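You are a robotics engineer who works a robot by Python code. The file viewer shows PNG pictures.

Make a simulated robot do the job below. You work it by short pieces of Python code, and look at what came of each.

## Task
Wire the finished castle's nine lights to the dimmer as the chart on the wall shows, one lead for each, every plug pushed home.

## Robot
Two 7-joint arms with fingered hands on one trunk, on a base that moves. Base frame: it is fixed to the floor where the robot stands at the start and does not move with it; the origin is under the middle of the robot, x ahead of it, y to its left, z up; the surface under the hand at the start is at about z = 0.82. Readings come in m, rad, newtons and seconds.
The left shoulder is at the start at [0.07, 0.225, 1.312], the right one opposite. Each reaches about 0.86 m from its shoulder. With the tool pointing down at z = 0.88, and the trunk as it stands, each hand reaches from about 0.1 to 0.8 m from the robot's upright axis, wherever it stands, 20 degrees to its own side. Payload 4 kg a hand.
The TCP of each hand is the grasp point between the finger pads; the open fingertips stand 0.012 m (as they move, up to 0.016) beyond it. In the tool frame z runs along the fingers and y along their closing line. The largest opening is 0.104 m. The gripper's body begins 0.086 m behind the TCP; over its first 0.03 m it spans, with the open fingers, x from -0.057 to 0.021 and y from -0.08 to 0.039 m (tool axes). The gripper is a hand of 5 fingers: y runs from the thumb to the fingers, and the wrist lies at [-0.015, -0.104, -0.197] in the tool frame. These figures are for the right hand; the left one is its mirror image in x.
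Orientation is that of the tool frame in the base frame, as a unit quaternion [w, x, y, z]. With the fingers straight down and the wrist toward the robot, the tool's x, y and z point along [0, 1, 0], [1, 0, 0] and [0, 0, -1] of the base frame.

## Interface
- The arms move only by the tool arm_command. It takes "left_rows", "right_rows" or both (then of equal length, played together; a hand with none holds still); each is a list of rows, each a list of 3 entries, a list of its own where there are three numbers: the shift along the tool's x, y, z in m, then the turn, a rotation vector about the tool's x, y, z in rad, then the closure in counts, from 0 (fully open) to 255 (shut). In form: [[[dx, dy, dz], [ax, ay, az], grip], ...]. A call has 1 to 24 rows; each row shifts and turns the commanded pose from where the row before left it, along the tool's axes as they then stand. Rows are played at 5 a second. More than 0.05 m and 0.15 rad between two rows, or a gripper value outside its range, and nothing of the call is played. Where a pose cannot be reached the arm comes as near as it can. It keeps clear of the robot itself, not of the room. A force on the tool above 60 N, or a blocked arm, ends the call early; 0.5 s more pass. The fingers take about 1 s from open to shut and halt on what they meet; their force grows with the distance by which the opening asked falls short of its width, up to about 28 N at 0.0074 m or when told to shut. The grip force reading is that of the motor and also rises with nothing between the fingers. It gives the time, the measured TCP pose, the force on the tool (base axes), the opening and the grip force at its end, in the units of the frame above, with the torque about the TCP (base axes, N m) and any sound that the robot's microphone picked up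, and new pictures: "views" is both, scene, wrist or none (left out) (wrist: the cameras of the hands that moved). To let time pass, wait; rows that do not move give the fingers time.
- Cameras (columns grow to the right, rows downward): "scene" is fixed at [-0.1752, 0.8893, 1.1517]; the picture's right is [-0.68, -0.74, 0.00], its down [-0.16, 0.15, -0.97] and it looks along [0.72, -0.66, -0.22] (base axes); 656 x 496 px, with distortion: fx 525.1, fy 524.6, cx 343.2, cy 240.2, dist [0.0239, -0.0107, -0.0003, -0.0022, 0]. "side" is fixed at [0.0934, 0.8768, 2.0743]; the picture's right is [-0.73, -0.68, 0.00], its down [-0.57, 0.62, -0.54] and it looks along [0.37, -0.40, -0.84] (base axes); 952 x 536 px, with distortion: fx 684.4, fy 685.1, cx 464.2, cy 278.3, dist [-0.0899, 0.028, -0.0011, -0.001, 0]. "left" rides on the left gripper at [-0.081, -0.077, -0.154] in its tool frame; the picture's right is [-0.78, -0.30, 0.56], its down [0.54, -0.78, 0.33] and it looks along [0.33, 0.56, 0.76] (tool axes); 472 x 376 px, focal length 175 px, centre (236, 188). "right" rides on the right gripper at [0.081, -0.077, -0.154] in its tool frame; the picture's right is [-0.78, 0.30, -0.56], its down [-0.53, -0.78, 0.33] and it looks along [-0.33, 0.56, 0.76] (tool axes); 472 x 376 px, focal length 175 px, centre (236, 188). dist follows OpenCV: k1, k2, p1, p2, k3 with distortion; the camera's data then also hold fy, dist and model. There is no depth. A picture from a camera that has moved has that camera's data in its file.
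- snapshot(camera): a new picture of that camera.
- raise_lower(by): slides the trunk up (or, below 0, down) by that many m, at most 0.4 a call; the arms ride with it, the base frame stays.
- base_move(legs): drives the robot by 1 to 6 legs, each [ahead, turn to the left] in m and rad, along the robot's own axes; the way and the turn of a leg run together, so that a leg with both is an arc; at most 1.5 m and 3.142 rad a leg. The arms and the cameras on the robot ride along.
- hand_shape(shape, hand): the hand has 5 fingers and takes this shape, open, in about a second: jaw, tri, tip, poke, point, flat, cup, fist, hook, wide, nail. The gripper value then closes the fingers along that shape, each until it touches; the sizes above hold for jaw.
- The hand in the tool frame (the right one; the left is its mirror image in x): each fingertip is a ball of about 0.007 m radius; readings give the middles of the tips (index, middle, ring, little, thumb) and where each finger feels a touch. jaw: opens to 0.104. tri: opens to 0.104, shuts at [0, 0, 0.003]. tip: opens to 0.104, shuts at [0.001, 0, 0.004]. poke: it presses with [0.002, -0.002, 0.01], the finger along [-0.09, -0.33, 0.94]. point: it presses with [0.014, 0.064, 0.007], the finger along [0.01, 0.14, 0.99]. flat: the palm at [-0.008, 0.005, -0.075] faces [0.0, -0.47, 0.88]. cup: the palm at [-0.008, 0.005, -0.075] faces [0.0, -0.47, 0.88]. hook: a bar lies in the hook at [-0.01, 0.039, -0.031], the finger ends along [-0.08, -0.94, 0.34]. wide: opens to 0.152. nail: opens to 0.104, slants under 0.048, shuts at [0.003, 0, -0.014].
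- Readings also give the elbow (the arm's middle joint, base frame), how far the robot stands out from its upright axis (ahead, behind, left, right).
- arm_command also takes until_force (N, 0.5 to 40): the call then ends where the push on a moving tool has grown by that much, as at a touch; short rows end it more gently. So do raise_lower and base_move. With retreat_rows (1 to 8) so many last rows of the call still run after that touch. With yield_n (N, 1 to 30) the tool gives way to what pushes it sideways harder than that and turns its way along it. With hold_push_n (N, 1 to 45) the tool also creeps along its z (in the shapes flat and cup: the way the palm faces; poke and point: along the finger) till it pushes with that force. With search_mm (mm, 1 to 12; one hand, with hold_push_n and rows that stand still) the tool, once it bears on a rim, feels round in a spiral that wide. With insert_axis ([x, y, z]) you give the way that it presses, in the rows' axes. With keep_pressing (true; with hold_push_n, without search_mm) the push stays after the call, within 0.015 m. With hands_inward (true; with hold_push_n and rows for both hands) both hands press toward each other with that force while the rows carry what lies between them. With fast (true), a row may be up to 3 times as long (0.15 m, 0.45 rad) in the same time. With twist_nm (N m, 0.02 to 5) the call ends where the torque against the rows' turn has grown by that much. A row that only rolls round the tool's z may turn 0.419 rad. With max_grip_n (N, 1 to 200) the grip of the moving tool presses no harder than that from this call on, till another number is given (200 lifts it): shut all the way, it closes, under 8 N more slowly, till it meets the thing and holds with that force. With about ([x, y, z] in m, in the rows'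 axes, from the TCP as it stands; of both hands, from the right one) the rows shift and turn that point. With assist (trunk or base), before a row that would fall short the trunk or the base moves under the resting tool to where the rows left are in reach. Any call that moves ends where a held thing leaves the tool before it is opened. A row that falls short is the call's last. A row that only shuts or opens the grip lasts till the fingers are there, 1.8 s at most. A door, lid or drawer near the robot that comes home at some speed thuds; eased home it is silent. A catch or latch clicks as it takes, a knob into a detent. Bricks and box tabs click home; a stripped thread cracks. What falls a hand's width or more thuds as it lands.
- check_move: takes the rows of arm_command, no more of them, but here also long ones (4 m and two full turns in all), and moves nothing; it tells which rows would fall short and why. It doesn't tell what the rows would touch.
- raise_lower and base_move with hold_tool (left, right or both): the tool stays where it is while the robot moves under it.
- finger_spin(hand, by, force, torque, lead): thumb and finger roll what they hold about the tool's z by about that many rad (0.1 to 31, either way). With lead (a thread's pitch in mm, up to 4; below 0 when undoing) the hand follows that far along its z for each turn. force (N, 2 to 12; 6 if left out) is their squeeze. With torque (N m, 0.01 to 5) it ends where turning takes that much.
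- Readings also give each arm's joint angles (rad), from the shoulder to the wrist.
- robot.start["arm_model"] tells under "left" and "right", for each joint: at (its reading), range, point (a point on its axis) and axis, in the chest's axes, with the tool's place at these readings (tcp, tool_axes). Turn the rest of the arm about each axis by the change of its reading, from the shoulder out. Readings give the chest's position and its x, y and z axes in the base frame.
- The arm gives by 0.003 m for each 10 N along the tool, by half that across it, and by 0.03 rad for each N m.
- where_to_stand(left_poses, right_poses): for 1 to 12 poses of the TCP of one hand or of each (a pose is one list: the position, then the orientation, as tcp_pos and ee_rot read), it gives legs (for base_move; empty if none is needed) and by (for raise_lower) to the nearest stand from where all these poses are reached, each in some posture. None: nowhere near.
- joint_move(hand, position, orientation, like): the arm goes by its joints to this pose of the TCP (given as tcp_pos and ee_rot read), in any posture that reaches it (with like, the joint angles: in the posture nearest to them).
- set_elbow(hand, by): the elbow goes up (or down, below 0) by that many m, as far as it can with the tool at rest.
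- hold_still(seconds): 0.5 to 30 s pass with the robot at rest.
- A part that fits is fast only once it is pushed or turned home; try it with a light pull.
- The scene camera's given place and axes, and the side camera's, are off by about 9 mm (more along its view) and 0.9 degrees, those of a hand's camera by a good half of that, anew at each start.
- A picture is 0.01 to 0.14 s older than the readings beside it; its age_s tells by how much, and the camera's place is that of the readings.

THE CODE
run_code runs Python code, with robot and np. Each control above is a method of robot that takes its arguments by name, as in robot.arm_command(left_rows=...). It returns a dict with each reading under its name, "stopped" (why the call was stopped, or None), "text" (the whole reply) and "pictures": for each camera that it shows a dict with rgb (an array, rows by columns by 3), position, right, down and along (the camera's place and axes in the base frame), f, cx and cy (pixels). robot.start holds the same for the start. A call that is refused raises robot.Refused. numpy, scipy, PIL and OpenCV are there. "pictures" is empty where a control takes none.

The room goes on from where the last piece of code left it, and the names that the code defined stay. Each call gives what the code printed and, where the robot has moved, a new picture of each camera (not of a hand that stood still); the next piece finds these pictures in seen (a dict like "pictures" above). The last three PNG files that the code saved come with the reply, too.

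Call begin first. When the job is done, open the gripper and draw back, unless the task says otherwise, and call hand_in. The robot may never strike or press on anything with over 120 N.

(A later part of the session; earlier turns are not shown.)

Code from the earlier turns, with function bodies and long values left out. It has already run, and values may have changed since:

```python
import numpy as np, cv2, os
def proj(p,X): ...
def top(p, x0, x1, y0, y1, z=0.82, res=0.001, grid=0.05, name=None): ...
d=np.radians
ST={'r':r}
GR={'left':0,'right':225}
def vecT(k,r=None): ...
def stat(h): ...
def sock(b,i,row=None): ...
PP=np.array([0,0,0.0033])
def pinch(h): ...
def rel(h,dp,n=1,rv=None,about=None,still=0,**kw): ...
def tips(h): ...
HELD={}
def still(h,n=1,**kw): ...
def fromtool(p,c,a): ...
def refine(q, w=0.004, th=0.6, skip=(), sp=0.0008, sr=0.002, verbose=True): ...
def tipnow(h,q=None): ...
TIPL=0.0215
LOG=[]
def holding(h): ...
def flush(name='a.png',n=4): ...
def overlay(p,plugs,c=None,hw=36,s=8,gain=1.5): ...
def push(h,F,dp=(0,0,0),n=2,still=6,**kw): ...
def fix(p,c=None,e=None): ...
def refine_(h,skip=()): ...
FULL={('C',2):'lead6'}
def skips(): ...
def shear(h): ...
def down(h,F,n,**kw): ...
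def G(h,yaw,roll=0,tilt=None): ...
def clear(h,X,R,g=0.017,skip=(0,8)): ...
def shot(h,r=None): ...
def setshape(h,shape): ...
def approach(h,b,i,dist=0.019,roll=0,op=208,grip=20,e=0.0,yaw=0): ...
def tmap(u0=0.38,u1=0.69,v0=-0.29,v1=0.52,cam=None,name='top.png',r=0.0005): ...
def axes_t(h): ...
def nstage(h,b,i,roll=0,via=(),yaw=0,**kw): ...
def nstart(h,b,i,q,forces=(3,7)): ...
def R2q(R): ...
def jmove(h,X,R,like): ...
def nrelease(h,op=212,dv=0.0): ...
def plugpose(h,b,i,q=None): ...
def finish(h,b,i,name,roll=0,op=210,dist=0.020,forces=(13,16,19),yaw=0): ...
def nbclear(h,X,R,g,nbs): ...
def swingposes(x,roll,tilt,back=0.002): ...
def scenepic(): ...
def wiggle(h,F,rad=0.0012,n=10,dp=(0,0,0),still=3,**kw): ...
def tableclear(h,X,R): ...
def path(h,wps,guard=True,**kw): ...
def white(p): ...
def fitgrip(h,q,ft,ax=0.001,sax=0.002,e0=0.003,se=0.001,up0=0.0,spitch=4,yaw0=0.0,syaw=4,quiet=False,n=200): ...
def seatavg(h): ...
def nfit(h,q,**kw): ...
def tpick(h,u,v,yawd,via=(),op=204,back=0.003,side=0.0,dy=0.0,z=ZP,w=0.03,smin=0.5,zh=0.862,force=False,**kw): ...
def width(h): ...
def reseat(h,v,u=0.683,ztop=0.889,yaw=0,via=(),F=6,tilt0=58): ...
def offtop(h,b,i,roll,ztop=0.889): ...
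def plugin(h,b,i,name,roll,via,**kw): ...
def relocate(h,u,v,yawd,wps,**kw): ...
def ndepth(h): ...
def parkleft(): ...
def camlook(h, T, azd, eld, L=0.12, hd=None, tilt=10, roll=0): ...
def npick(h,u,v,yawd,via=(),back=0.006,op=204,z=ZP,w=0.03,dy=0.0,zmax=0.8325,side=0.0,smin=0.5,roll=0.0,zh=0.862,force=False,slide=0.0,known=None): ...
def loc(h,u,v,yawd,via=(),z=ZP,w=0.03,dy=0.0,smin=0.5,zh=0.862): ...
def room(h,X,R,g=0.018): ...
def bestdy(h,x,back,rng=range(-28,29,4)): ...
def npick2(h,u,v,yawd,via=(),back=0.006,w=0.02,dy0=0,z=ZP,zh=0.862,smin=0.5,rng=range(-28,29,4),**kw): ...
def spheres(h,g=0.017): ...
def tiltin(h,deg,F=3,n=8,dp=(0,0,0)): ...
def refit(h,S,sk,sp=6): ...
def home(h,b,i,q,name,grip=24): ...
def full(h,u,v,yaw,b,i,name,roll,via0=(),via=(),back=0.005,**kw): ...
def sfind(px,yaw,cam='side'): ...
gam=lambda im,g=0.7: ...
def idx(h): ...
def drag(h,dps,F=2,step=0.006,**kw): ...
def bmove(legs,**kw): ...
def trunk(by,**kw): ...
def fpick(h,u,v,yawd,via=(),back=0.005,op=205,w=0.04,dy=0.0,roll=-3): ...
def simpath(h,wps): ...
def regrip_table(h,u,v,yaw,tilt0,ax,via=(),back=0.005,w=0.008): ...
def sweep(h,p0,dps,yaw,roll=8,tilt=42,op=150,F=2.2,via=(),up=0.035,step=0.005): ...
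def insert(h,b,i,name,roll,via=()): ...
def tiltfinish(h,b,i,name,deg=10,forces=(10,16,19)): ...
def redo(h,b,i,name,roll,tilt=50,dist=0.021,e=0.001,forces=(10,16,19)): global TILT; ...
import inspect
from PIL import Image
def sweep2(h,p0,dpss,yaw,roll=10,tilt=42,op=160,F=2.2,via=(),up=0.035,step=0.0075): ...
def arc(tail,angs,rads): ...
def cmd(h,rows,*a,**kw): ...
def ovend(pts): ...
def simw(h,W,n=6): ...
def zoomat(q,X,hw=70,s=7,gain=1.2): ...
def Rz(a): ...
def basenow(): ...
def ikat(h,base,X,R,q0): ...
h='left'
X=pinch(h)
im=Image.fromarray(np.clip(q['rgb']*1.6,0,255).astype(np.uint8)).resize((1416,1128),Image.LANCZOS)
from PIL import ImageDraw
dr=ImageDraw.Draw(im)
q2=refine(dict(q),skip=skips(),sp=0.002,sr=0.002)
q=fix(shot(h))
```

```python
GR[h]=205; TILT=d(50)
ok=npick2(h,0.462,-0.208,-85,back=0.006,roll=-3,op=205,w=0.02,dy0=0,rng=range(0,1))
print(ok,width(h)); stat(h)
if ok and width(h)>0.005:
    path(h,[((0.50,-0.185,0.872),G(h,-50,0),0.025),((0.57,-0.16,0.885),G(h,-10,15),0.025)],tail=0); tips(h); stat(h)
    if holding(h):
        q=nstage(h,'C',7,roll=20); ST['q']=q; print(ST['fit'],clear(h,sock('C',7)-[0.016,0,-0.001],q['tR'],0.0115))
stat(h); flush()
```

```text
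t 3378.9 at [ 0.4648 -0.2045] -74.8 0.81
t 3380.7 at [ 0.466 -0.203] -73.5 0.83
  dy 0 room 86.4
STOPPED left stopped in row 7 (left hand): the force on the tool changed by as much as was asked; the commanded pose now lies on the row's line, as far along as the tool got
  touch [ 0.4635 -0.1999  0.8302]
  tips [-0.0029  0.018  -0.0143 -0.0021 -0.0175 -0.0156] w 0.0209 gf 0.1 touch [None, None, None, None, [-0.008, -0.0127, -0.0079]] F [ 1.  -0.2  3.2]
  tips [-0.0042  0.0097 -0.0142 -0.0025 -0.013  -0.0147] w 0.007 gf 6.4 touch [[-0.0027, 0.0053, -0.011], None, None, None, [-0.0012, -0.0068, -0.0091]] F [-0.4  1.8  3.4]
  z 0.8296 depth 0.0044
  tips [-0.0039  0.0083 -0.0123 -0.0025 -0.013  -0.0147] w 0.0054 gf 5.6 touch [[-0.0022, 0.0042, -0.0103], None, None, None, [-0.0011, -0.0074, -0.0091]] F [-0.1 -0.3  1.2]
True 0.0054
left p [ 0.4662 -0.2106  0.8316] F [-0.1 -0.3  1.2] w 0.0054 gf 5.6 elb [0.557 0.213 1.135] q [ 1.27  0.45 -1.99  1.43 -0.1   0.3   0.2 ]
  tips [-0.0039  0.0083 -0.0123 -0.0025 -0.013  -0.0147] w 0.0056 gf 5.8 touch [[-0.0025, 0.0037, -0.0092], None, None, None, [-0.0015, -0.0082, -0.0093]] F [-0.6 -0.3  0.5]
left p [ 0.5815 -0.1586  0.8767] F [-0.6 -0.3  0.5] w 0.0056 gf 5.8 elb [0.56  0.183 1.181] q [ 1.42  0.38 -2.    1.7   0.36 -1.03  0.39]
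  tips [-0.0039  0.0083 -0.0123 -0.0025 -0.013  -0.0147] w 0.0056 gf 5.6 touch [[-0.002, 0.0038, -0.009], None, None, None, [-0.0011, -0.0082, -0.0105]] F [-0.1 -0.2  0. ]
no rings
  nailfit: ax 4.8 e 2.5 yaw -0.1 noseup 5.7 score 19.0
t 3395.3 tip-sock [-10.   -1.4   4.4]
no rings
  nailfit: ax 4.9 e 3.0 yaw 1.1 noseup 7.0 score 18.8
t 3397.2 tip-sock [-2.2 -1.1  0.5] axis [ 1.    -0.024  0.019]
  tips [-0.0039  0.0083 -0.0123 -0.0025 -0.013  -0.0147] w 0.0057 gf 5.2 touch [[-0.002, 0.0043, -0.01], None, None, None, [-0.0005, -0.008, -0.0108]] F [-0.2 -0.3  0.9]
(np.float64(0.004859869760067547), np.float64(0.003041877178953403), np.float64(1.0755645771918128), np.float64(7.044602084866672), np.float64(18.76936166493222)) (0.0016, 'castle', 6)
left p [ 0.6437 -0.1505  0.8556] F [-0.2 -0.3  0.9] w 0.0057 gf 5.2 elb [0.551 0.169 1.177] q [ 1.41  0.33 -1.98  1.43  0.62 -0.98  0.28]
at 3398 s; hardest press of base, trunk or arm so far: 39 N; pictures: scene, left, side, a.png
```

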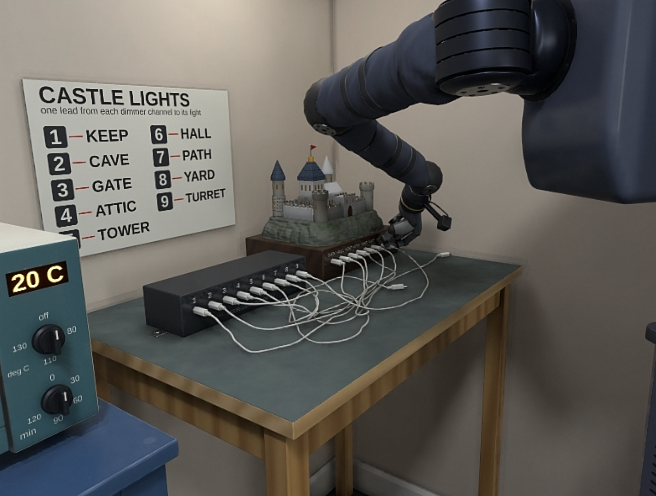

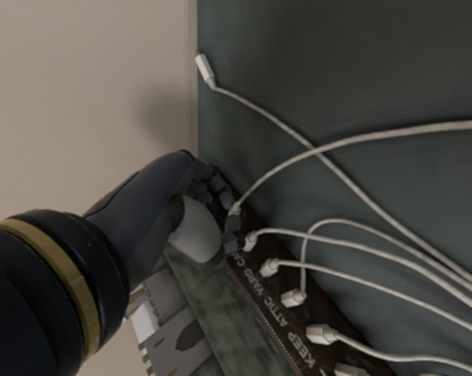

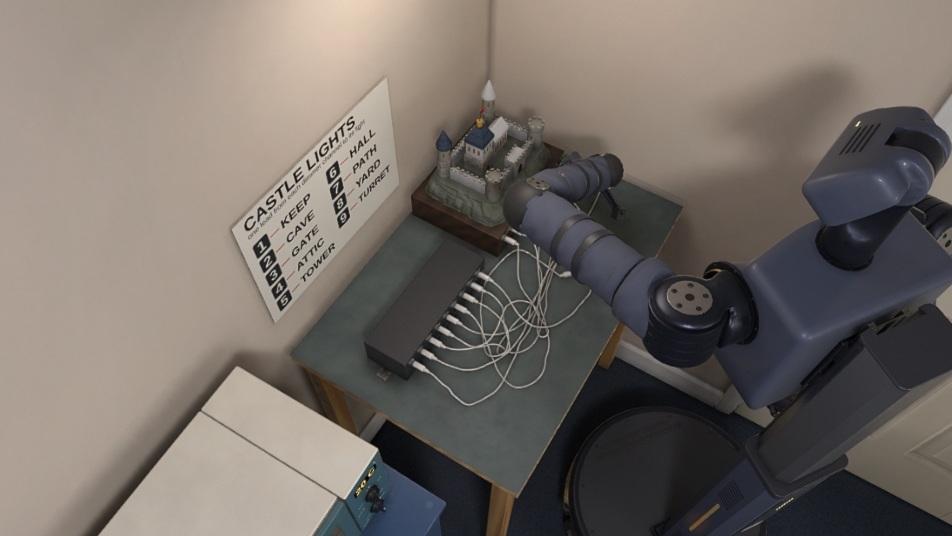

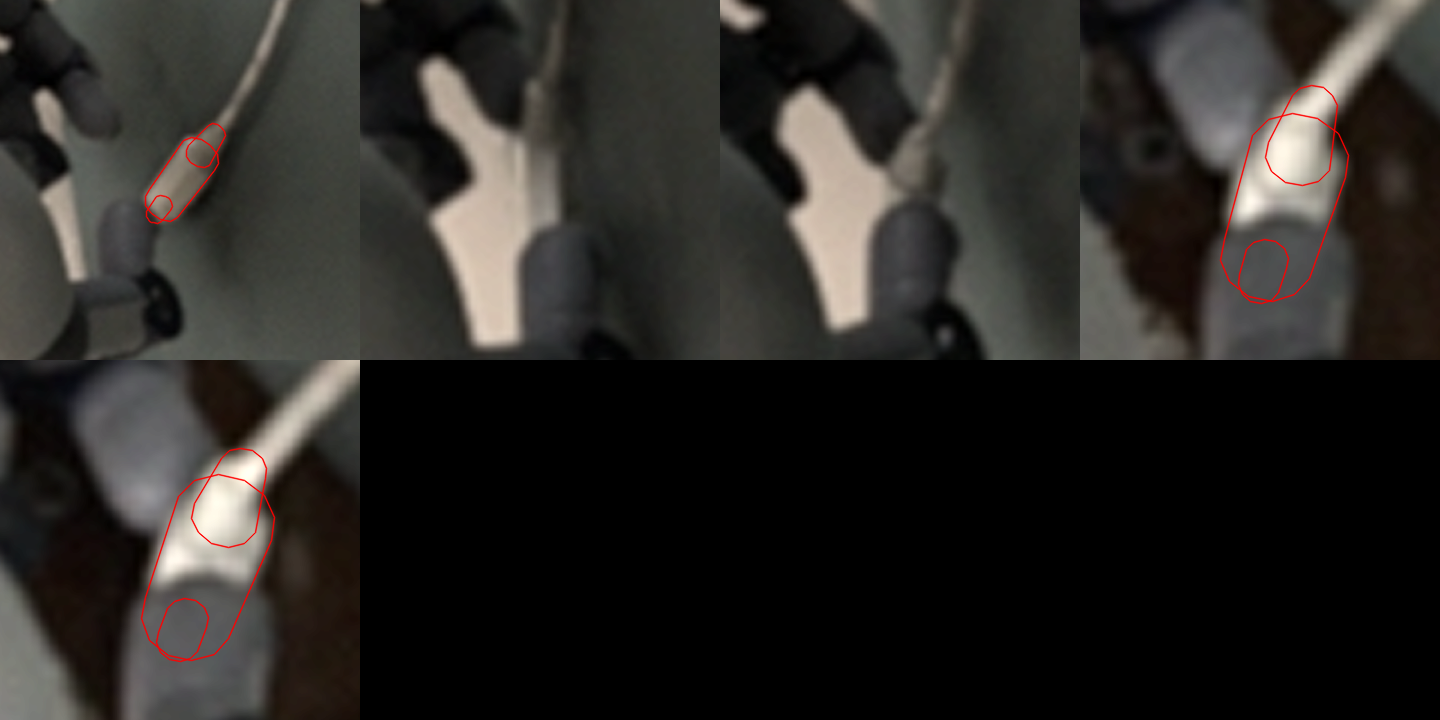

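```python
q=ST['q']
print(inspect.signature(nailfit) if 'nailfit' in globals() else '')
c_=proj(q,q['tp']+q['tR']@PP)
ims=[]
for g in (0.8,1.6):
    M=np.array([[24,0,-(c_[0]-22)*24],[0,24,-(c_[1]-26)*24]],float)
    ims.append(cv2.warpAffine(np.clip(q['rgb']*g,0,255).astype(np.uint8),M,(24*40,24*44),flags=cv2.INTER_LANCZOS4))
Image.fromarray(np.hstack(ims)).save('a.png')
import linecache
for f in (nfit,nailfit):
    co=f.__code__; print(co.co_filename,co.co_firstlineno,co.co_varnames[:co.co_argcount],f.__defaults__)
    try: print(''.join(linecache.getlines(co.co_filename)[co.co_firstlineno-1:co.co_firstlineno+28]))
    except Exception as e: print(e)
```

```text
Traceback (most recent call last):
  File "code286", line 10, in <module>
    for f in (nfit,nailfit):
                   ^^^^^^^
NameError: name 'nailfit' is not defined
at 3398 s; hardest press of base, trunk or arm so far: 39 N; pictures: a.png
```

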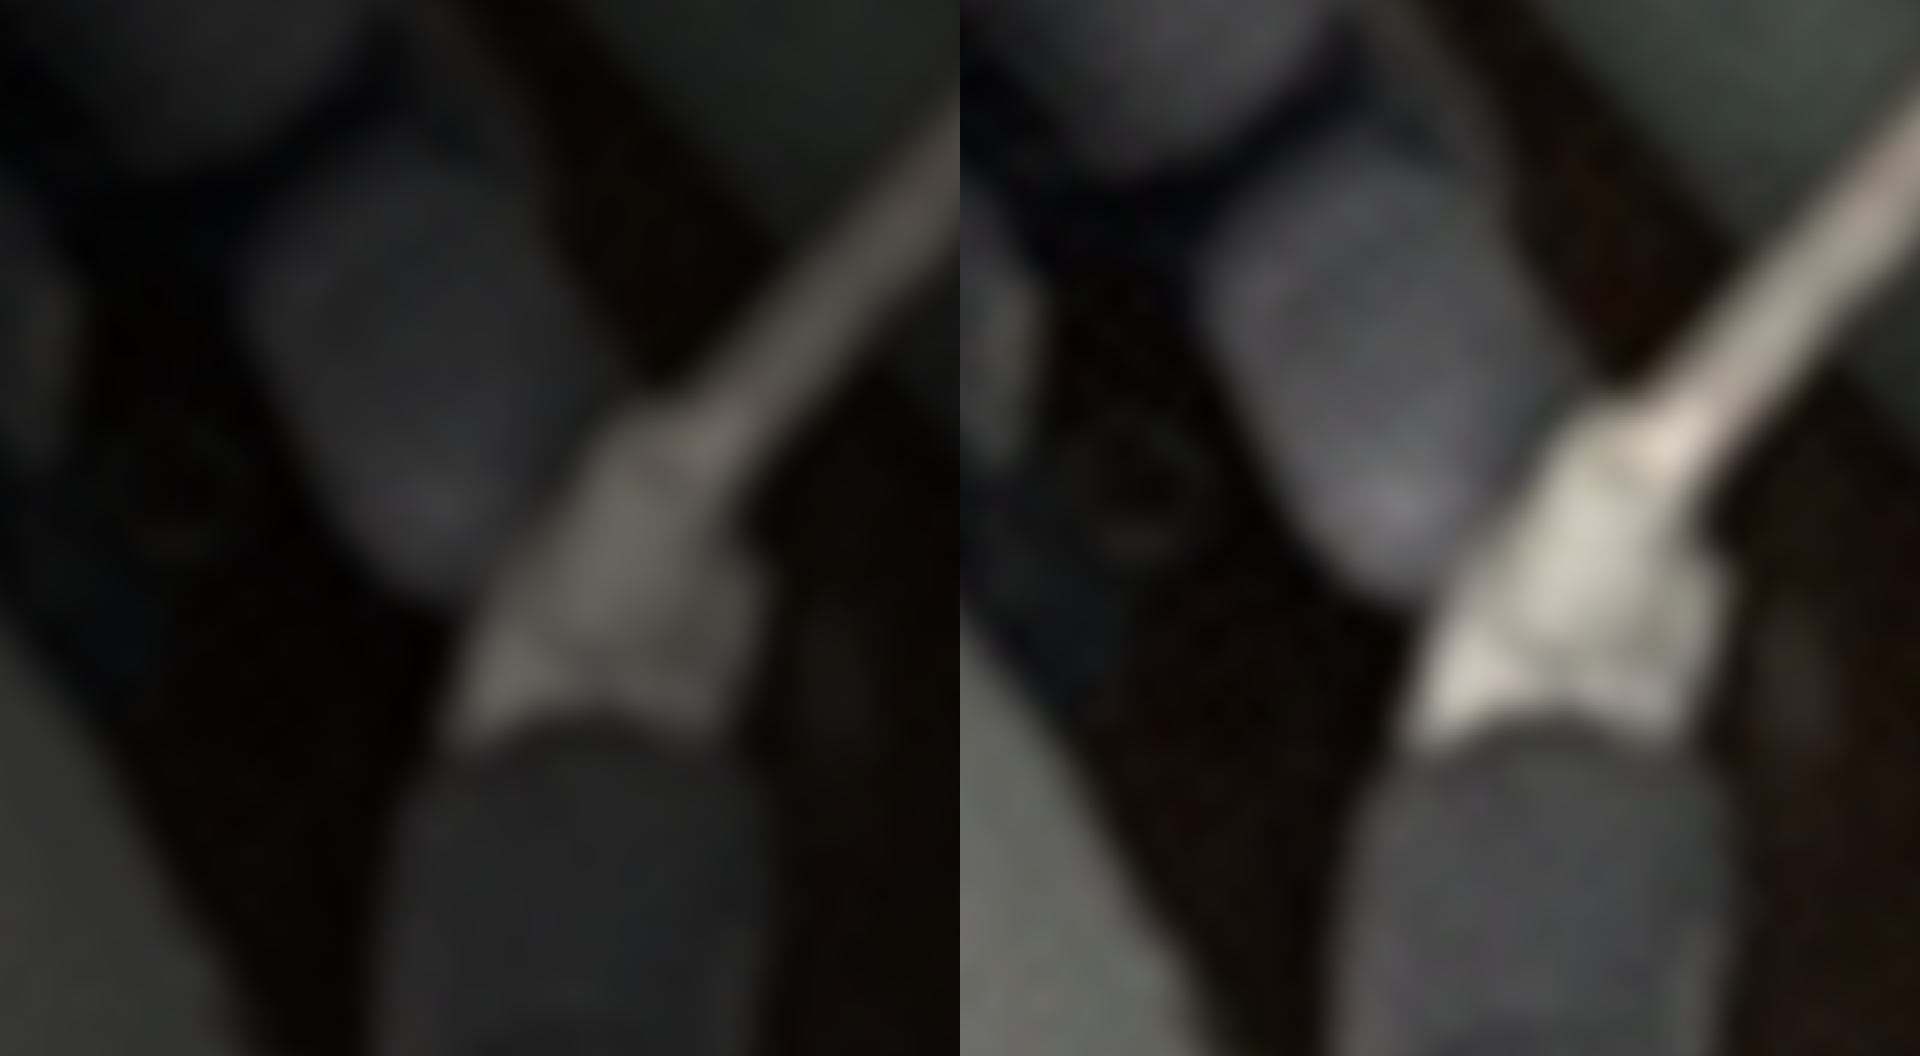

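```python
from scipy.optimize import least_squares
org=np.array([c_[0]-22,c_[1]-26]); 
ft=np.array(ST['r'][h+'_fingertips']); mid=(ft[0]+ft[4])/2; print('mid',mid,PP)
a0_,dn_=axes_t(h); lat=np.cross(dn_,a0_); print(a0_,dn_,lat, q['tR']@lat)
def mk(x):
    ax,e,yaw,up,la=x; a=a0_*np.cos(d(yaw))*np.cos(d(up))+lat*np.sin(d(yaw))*np.cos(d(up))-dn_*np.sin(d(up))
    return mid+dn_*e/1000+lat*la/1000+a*ax/1000,a
def resid(x,obs):
    c,a=mk(x); C=q['tp']+q['tR']@c; A_=q['tR']@a
    p1=proj(q,C-A_*0.0123); p2=proj(q,C-A_*0.0228); p3=proj(q,C+A_*0.0)
    dv=p3-p1; ang=np.degrees(np.arctan2(-dv[0],dv[1]))
    return np.r_[(p1-obs[0])/0.5,(p2-obs[1])/0.6,(ang-obs[2])/4,x[4]/0.7,(x[1]-2)/1.5]
obs=[org+np.array([625,590])/24,org+np.array([690,440])/24,16]
s_=least_squares(resid,[5,2,0,5,0],args=(obs,)); print(np.round(s_.x,1),np.round(s_.fun,1))
c,a=mk(s_.x); C=q['tp']+q['tR']@c; A_=q['tR']@a; print('tip-sock',np.round((C+A_*TIPL-sock('C',7))*1000,1),'axis',np.round(A_,3))
LOG.clear(); LOG.append(overlay(q,[(C,A_)],c=c_,hw=20,s=9,gain=2))
H0=HELD[h]
for kw in (dict(syaw=15,sax=0.005),dict(syaw=15,sax=0.005,ax=0.008),dict(syaw=6,yaw0=-10,sax=0.005),dict(syaw=6,yaw0=10,sax=0.005)):
    nfit(h,q,**kw); print(np.round((tipnow(h,q)-sock('C',7))*1000,1),np.round(q['tR']@HELD[h][1],3))
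HELD[h]=H0; flush()
```

```text
mid [-0.0032 -0.0023 -0.0135] [-0.0025 -0.0003 -0.014 ]
[0.6428 0.     0.766 ] [-0.766   0.      0.6428] [ 0.  1. -0.] [ 0.0027 -0.9408 -0.3389]
[ 8.3  2.4 -5.8  9.8 -0. ] [ 0.4  0.1 -0.6 -0.2  0.6 -0.1  0.2]
tip-sock [0.8 1.5 3.2] axis [0.992 0.071 0.106]
  nailfit: ax 3.6 e 3.0 yaw 4.7 noseup 5.2 score 19.3
[-3.6 -2.3 -0.8] [ 0.997 -0.072 -0.032]
  nailfit: ax 3.9 e 3.1 yaw 4.8 noseup 5.2 score 19.0
[-3.3 -2.4 -0.9] [ 0.997 -0.074 -0.033]
  nailfit: ax 5.5 e 2.9 yaw -0.4 noseup 7.4 score 17.2
[-1.6 -0.5  1. ] [ 0.999 -0.002  0.034]
  nailfit: ax 3.3 e 3.0 yaw 6.5 noseup 4.9 score 19.1
[-4.  -3.  -1.2] [ 0.994 -0.1   -0.048]
at 3398 s; hardest press of base, trunk or arm so far: 39 N; pictures: a.png
```

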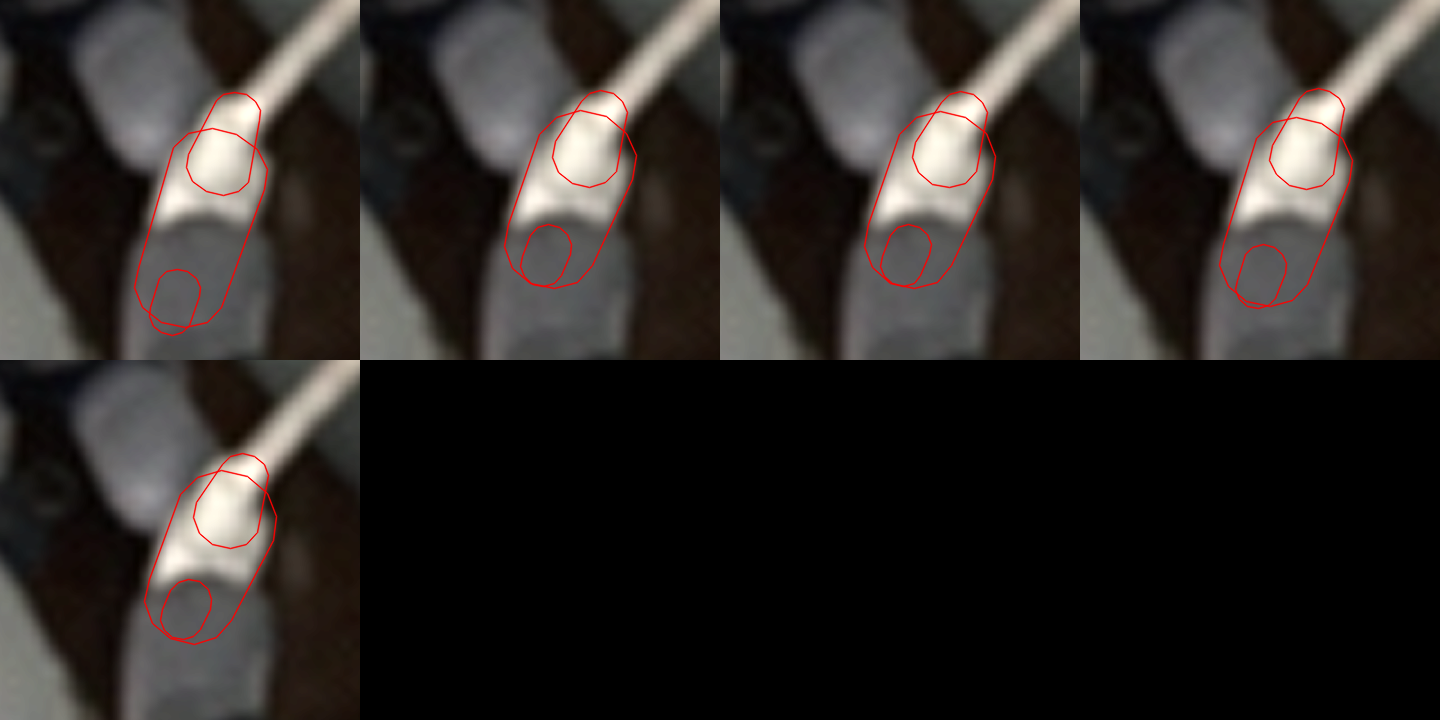

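```python
def manfit(h,q,obs,ft=None,ax0=6,sax=1.5,yaw0=-2,syaw=3.5):
    ft=np.array(ST['r'][h+'_fingertips']) if ft is None else ft; mid=(ft[0]+ft[4])/2
    a0_,dn_=axes_t(h); lat=np.cross(dn_,a0_)
    def mk(x):
        ax,e,yaw,up,la=x; a=a0_*np.cos(d(yaw))*np.cos(d(up))+lat*np.sin(d(yaw))*np.cos(d(up))-dn_*np.sin(d(up))
        return mid+dn_*e/1000+lat*la/1000+a*ax/1000,a
    def resid(x):
        c,a=mk(x); C=q['tp']+q['tR']@c; A_=q['tR']@a
        p1=proj(q,C-A_*0.0123); p2=proj(q,C-A_*0.0228); dv=proj(q,C)-p1; ang=np.degrees(np.arctan2(-dv[0],dv[1]))
        return np.r_[(p1-obs[0])/0.5,(p2-obs[1])/0.6,(ang-obs[2])/4,x[4]/0.7,(x[1]-2)/1.5,(x[0]-ax0)/sax,(x[2]-yaw0)/syaw]
    s_=least_squares(resid,[5,2,0,5,0]); print('man',np.round(s_.x,1),np.round(s_.fun,1)); HELD[h]=mk(s_.x); return s_.x
manfit(h,q,obs,ft); S=sock('C',7); e=tipnow(h,q)-S; print(np.round(e*1000,1),np.round(q['tR']@HELD[h][1],3))
sk=skips()+[('C',7)]
rel(h,(-0.003,0,0),n=1,still=0); 
for k in range(2):
    q=refine_(h,sk) if k else None
    if k: e=tipnow(h,q)-S; print(np.round(e*1000,1))
    rel(h,(0.0001 if k==0 else -0.003-e[0],-e[1]*0.9,-e[2]*0.9),n=1,still=2,views='wrist')
q=refine_(h,sk); e=tipnow(h,q)-S; print('pre',np.round(e*1000,1)); LOG.append(overlay(q,[fromtool(q,*HELD[h])],c=c_,hw=20,s=9,gain=2))
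r=push(h,1.5,(0,-e[1]*0.7,-e[2]*0.7+1e-5),n=1,still=12); q=refine_(h,sk); e=tipnow(h,q)-S; print('after',np.round(e*1000,1)); LOG.append(overlay(q,[fromtool(q,*HELD[h])],c=c_,hw=20,s=9,gain=2)); plugpose(h,'C',7,q); flush()
```

```text
man [ 6.8  2.1 -2.4  8.  -0.3] [ 0.5 -0.5 -0.7  0.1  0.6 -0.5  0.1  0.5 -0.1]
[-0.4  0.4  2. ] [0.998 0.027 0.055]
[-3.2  0.7 -1.4]
pre [-2.3 -0.5  0.8]
  tips [-0.0039  0.0083 -0.0123 -0.0034 -0.0128 -0.0145] w 0.0059 gf 5.2 touch [[-0.0034, 0.0041, -0.0096], None, None, None, [-0.0007, -0.0076, -0.0083]] F [-0.5  0.9 -0.2]
  mean F [-0.6855  0.1422 -0.04  ]
after [1.2 0.9 0.4]
C 7 front face -10.8 mm yaw -2.2 pitch 2.1 score 0.56
at 3409 s; hardest press of base, trunk or arm so far: 39 N; pictures: scene, side, a.png
```

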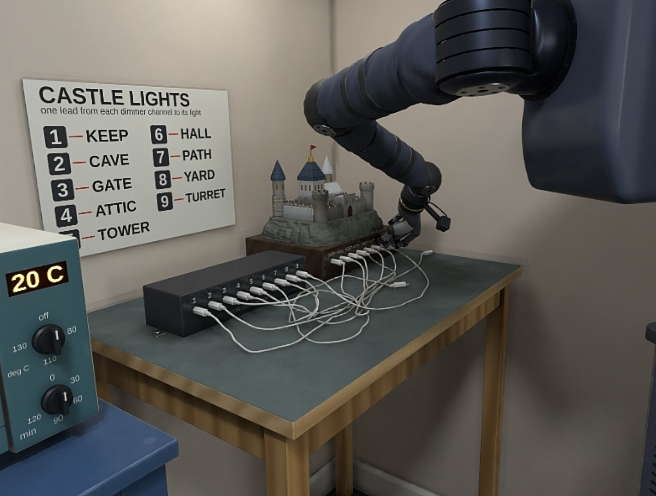

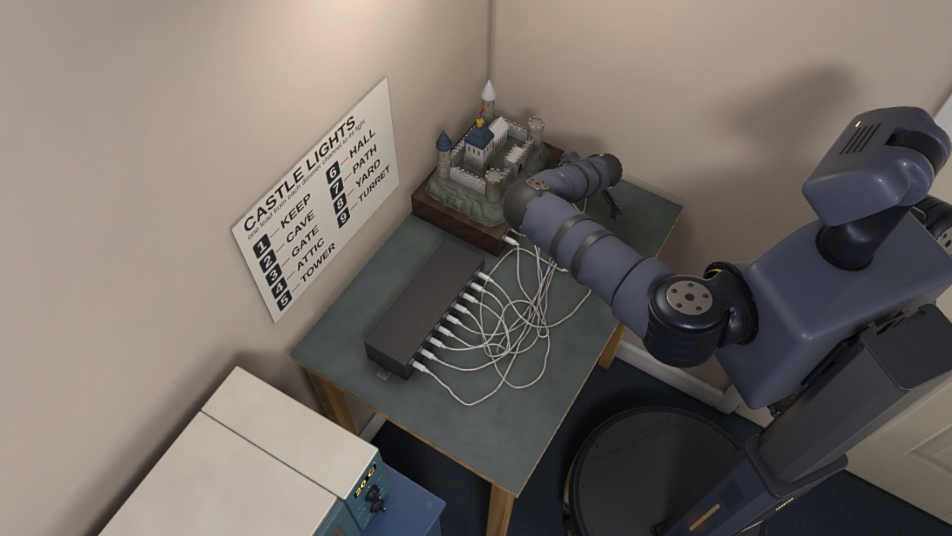

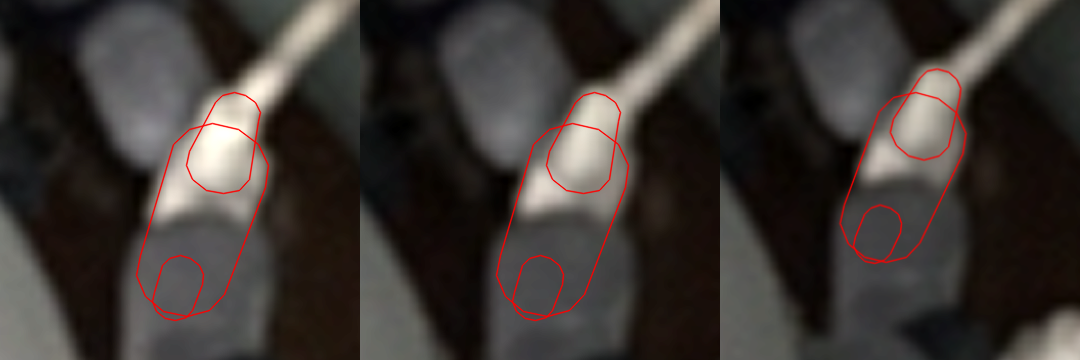

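```python
def step(h,b,i,F,still=8,wig=False,**kw):
    S=sock(b,i); sk=skips()+[(b,i)]
    f=vecT(h+'_mean force') if h+'_mean force' in ST['r'] else vecT(h+'_wrist_force'); dp=np.clip(np.array([0,f[1],f[2]])*0.00025,-0.001,0.001)+[0,0,1e-6]
    r=wiggle(h,F,0.0009,8,dp,still=3) if wig else push(h,F,dp,n=1,still=still,**kw)
    q=refine_(h,sk); e=tipnow(h,q)-S; pn=q['tp']+q['tR']@PP-S; print('F',F,'rigid',np.round(e*1000,1),'pinch',np.round(pn*1000,1))
    LOG.append(overlay(q,[fromtool(q,*HELD[h])],c=proj(q,q['tp']+q['tR']@PP),hw=20,s=9,gain=2)); plugpose(h,b,i,q); ST['q']=q
    sn='snap' in str(r.get('heard'))
    return sn,e,pn
step(h,'C',7,3); flush()
```

```text
tips [-0.0049  0.008  -0.0134 -0.0034 -0.0128 -0.0145] w 0.0055 gf 12.3 touch [[-0.0025, 0.0033, -0.0088], None, None, None, [-0.0013, -0.0077, -0.0081]] F [-2.9  0.8 -0.2]
  mean F [-2.0519  0.609   0.18  ]
F 3 rigid [ 1.9 -0.1  1.6] pinch [-25.9  -4.1   2. ]
C 7 front face -11.6 mm yaw -1.4 pitch 1.3 score 0.58
at 3417 s; hardest press of base, trunk or arm so far: 39 N; pictures: scene, side, a.png
```

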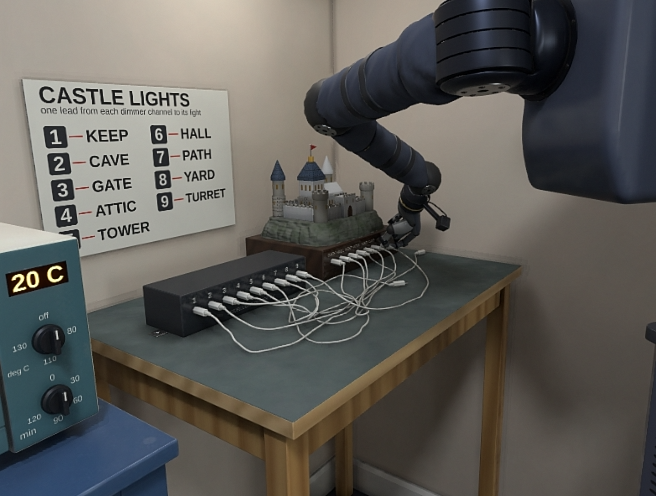

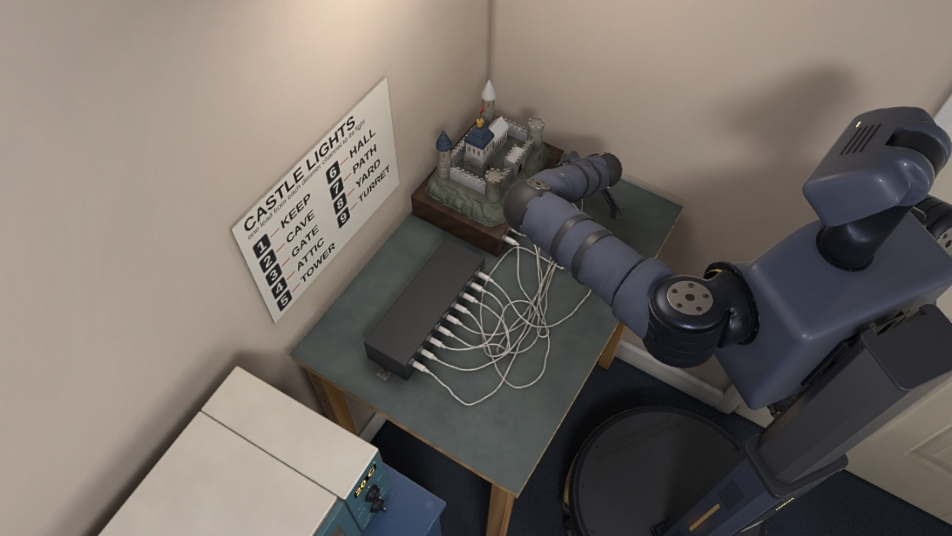

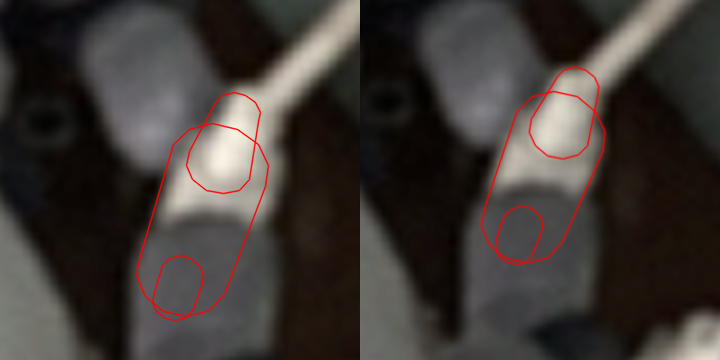

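```python
rel(h,(-0.003,0,0),n=1,still=1,ok=True); rel(h,(0,0.0022,0.0),n=1,still=2,ok=True,views='wrist'); q=refine_(h,sk); print('pinch',np.round((q['tp']+q['tR']@PP-S)*1000,1)); plugpose(h,'C',7,q)
r=push(h,2.5,(0,0,1e-5),n=1,still=10); q=refine_(h,sk); print('pinch',np.round((q['tp']+q['tR']@PP-S)*1000,1)); LOG.append(overlay(q,[fromtool(q,*HELD[h])],c=c_,hw=20,s=9,gain=2)); plugpose(h,'C',7,q); flush()
```

```text
pinch [-27.7  -1.8  -0.2]
C 7 front face 0.9 mm yaw -1.4 pitch 1.1 score 0.36
  tips [-0.0038  0.0079 -0.0137 -0.0021 -0.0132 -0.0152] w 0.0054 gf 5.5 touch [[-0.005, 0.0027, -0.0069], None, None, None, [-0.006, -0.0082, -0.0069]] F [-1.5 -0.   0. ]
  mean F [-1.6596  0.0548 -0.35  ]
pinch [-24.9  -1.2  -0.5]
C 7 front face -11.0 mm yaw 0.9 pitch -0.7 score 0.21
at 3428 s; hardest press of base, trunk or arm so far: 39 N; pictures: scene, side, a.png
```

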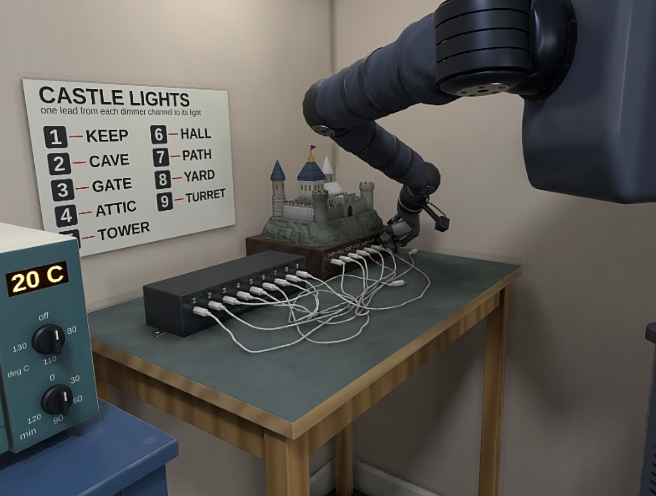

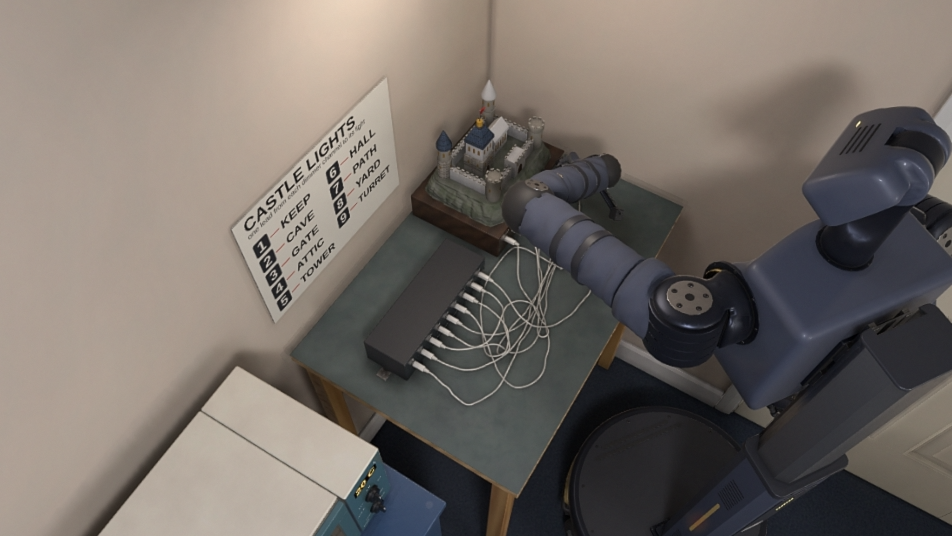

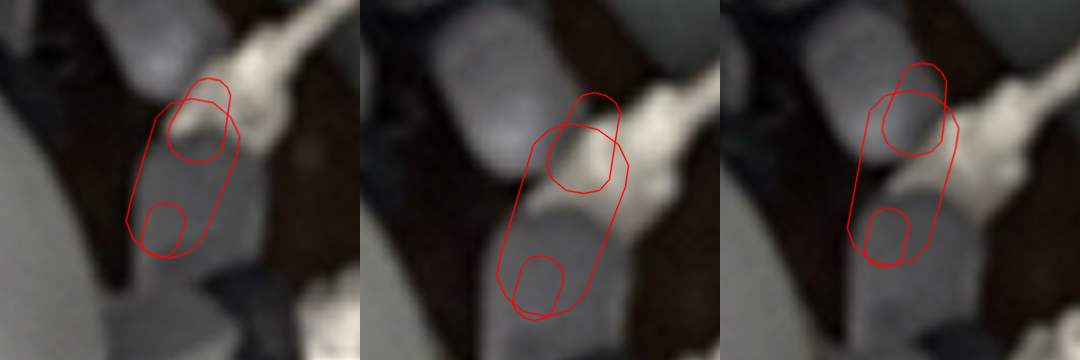

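```python
X=pinch(h)
path(h,[(X+[-0.02,0,-0.004],None,0.01),((0.56,-0.17,0.85),G(h,-20,8,46),0.02),((0.49,-0.19,0.842),G(h,-60,-3,46),0.015)],tail=0,ok=True,max_grip_n=8); tips(h)
if holding(h):
    path(h,[((0.49,-0.19,0.835),None,0.004)],tail=1,ok=True); down(h,2,3)
GR[h]=205; still(h,3,ok=True); X=pinch(h); TILT=d(46)
path(h,[(X+[0,0,0.012],None,0.006),((0.50,-0.19,0.885),G(h,-45,0,44))],tail=1,views='wrist'); q=fix(shot(h)); stat(h)
top(q,0.36,0.68,-0.32,0.05,z=0.826,res=0.0004,grid=0.02,name='top.png'); flush()
```

```text
tips [-0.0035  0.0086 -0.0136 -0.0027 -0.0121 -0.0147] w 0.0046 gf 3.8 touch [[-0.0063, 0.0042, -0.006], None, None, None, [-0.0061, -0.0066, -0.0079]] F [ 0.7  0.8 -0.6]
left p [ 0.5097 -0.1996  0.8758] F [ 0.4  0.2 -0.4] w 0.0201 gf 0.0 elb [0.57  0.22  1.185] q [ 1.44  0.5  -2.05  1.72  0.21 -0.3   0.31]
at 3443 s; hardest press of base, trunk or arm so far: 39 N; pictures: scene, left, side, top.png
```

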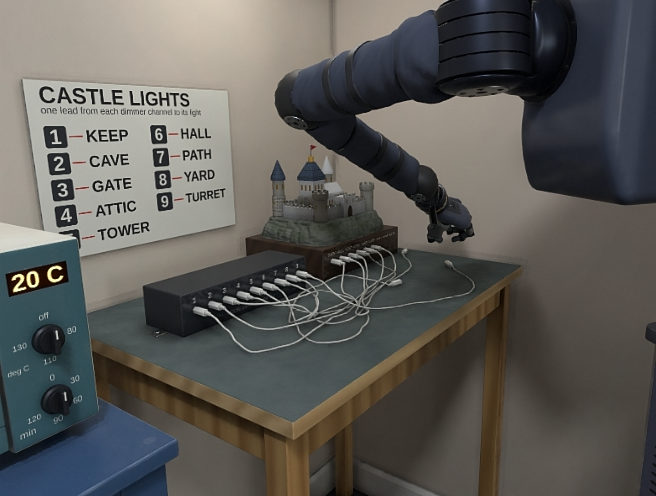

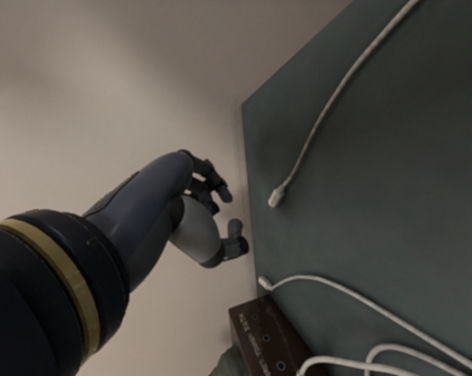

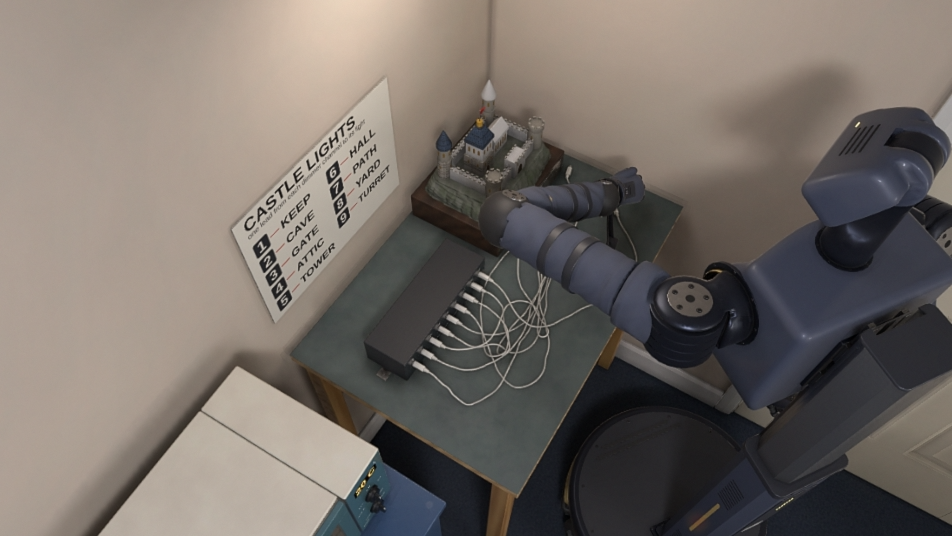

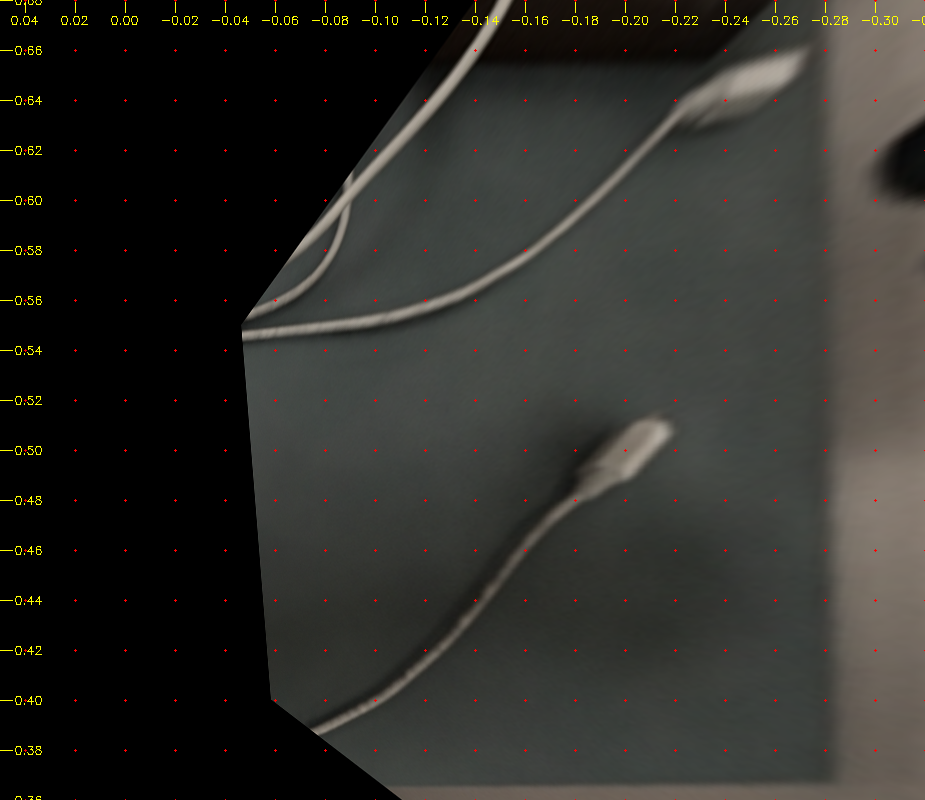

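```python
def home2(h,b,i,q,name):
    S=sock(b,i); sk=skips()+[(b,i)]; e=tipnow(h,q)-S
    for k in range(2):
        rel(h,(max(-0.0025-e[0],0.0002),-e[1]*0.8,-e[2]*0.8),n=1,still=1,views='wrist'); q=refine_(h,sk); e=tipnow(h,q)-S; print('  pre',np.round(e*1000,1))
        if np.hypot(e[1],e[2])<0.0011: break
    for F in (2.5,4,10,16,19):
        if F==2.5: r=push(h,F,(0,-e[1]*0.7,-e[2]*0.7+1e-5),n=1,still=6,max_grip_n=12)
        else:
            f=vecT(h+'_mean force') if h+'_mean force' in ST['r'] else vecT(h+'_wrist_force'); dp=np.clip(np.array([0,f[1],f[2]])*0.00025,-0.001,0.001)
            if F==4: r=wiggle(h,F,0.0012,8,dp,still=3)
            else: r=push(h,F,dp,n=1,still=8,max_grip_n=24)
        if not holding(h): print('LOST'); return False,q
        q=refine_(h,sk); e=tipnow(h,q)-S; pn=q['tp']+q['tR']@PP-S
        print('t',ST['r']['clock'],'F',F,'rigid',np.round(e*1000,1),'pinch',np.round(pn*1000,1)); ff,s=plugpose(h,b,i,q)
        if 'snap' in str(r.get('heard')): FULL[(b,i)]=name; return True,q
        t=r[h+'_touch']
        if any(t[j] is not None for j in (1,2,3)): print('OTHER FINGER TOUCHES'); return False,q
        if F==4 and e[0]<0.0035: print('NOT IN'); return False,q
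        if F==4 and s<0.45: print('PIVOTED?'); return False,q
        if abs(shear(h))>0.009: print('SHIFTED'); return False,q
        if pn[0]>-0.0095: print('FINGERS AT FACE'); return False,q
    return False,q
GR[h]=205; TILT=d(45)
ok=npick2(h,0.498,-0.20,-52,back=0.006,roll=-3,op=205,w=0.02,dy0=0,rng=range(0,1))
print(ok,width(h)); stat(h)
if ok and width(h)>0.006:
    q=nstage(h,'C',7,roll=20,via=[((0.56,-0.17,0.875),G(h,-15,12),0.03)]); ST['q']=q
    if q is not None and ST['fit'][4]>12 and ST['fit'][1]<0.0027:
        sn,q=home2(h,'C',7,q,'F1'); ST['q']=q; print(sn)
        if sn: nrelease(h); plugpose(h,'C',7)
stat(h); flush()
```

```text
t 3448.9 at [ 0.4989 -0.1966] -45.1 0.77
t 3450.9 at [ 0.4984 -0.1986] -45.3 0.85
  dy 0 room 74.3
STOPPED left stopped in row 6 (left hand): the force on the tool changed by as much as was asked; the commanded pose now lies on the row's line, as far along as the tool got
  touch [ 0.4932 -0.1934  0.8291]
  tips [-0.0032  0.0171 -0.0131 -0.0025 -0.0187 -0.0154] w 0.0201 gf 0.1 touch [None, None, None, None, [-0.0078, -0.0145, -0.0075]] F [0.7 0.8 2.9]
  tips [-0.0036  0.0096 -0.0123 -0.002  -0.0129 -0.0151] w 0.0071 gf 6.2 touch [[-0.0029, 0.0038, -0.0099], None, None, None, [-0.002, -0.0073, -0.0091]] F [0.8 0.5 3.9]
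  z 0.8284 depth 0.0042
  tips [-0.0048  0.0097 -0.0135 -0.0032 -0.013  -0.0155] w 0.0071 gf 5.3 touch [[-0.0031, 0.004, -0.0118], None, None, None, [-0.0022, -0.0069, -0.013]] F [-0.   0.4 -0.8]
True 0.0071
left p [ 0.5004 -0.2027  0.8311] F [-0.   0.4 -0.8] w 0.0071 gf 5.3 elb [0.555 0.235 1.119] q [ 1.2   0.51 -1.89  1.61  0.09 -0.24  0.23]
  tips [-0.0045  0.0093 -0.0139 -0.0027 -0.0129 -0.0154] w 0.007 gf 5.2 touch [[-0.0027, 0.0045, -0.0117], None, None, None, [-0.0024, -0.0071, -0.0126]] F [ 0.6 -0.7  0.2]
no rings
  nailfit: ax 4.9 e 1.5 yaw -2.1 noseup 4.6 score 22.9
t 3463.3 tip-sock [-8.4  2.4  5.7]
no rings
  nailfit: ax 4.8 e 1.6 yaw -1.7 noseup 3.6 score 23.2
t 3464.9 tip-sock [-5.2 -2.2 -0.1] axis [ 1.     0.001 -0.018]
  tips [-0.0045  0.0093 -0.0139 -0.0027 -0.0129 -0.0154] w 0.007 gf 5.6 touch [[-0.0035, 0.0037, -0.0122], None, None, None, [-0.0036, -0.007, -0.013]] F [-0.7  0.8 -0.1]
  pre [-3.6  0.5 -0.9]
  tips [-0.0032  0.0089 -0.0137 -0.0027 -0.0129 -0.0154] w 0.0067 gf 10.9 touch [[-0.0017, 0.0042, -0.0105], None, None, None, [-0.0008, -0.0071, -0.0091]] F [-1.   0.2  0.4]
  mean F [-0.9329  0.1796  0.06  ]
t 3468.8 F 2.5 rigid [ 3.1  0.6 -0.1] pinch [-22.8  -1.3   1.8]
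C 7 front face -6.1 mm yaw -1.0 pitch 0.5 score 0.65
  tips [-0.003   0.0089 -0.013  -0.0027 -0.0129 -0.0154] w 0.0066 gf 11.6 touch [[-0.0021, 0.0039, -0.0087], None, None, None, [0.0002, -0.007, -0.0097]] F [-4.3  0.4 -0.6]
  mean F [-3.6781  0.9425  0.38  ]
t 3472.2 F 4 rigid [ 4.6 -0.1  0.5] pinch [-21.3  -2.    2.4]
C 7 front face -6.1 mm yaw -0.9 pitch 0.8 score 0.65
  tips [-0.003   0.0089 -0.013  -0.0027 -0.0129 -0.0154] w 0.005 gf 24.0 touch [[-0.001, 0.0044, -0.008], None, None, None, [0.0006, -0.0076, -0.0082]] F [-6.2  0.3  0.9]
  mean F [-8.0526  1.072   1.12  ]
t 3474.9 F 10 rigid [ 8.  -0.2  0.5] pinch [-17.9  -2.    2.4]
C 7 front face -2.6 mm yaw -2.1 pitch 1.7 score 0.64
  >> heard snap
  tips [-0.003   0.0089 -0.013  -0.0027 -0.0129 -0.0154] w 0.005 gf 24.2 touch [[-0.0016, 0.0041, -0.0074], None, [0.0317, 0.0073, -0.0387], None, [-0.0002, -0.008, -0.008]] F [-16.6   3.    1.1]
  mean F [-14.5351   1.9945   0.92  ]
t 3477.7 F 16 rigid [10.8 -2.5  0.5] pinch [-15.1  -4.2   2.4]
C 7 front face -0.4 mm yaw 1.7 pitch -0.9 score 0.59
True
  tips [-0.0033  0.0164 -0.0149 -0.003  -0.0172 -0.0147] w 0.018 gf 0.0 touch [None, None, [0.0362, 0.0257, -0.0297], None, None] F [-3.2  1.4  1.1]
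C 7 front face 0.4 mm yaw 0.1 pitch -0.0 score 0.91
left p [ 0.6297 -0.1486  0.8958] F [ 0.2 -0.   1.4] w 0.0173 gf 0.1 elb [0.56  0.185 1.191] q [ 1.46  0.39 -1.87  1.52  0.76 -1.05  0.16]
at 3484 s; hardest press of base, trunk or arm so far: 39 N; pictures: scene, left, side, a.png
```

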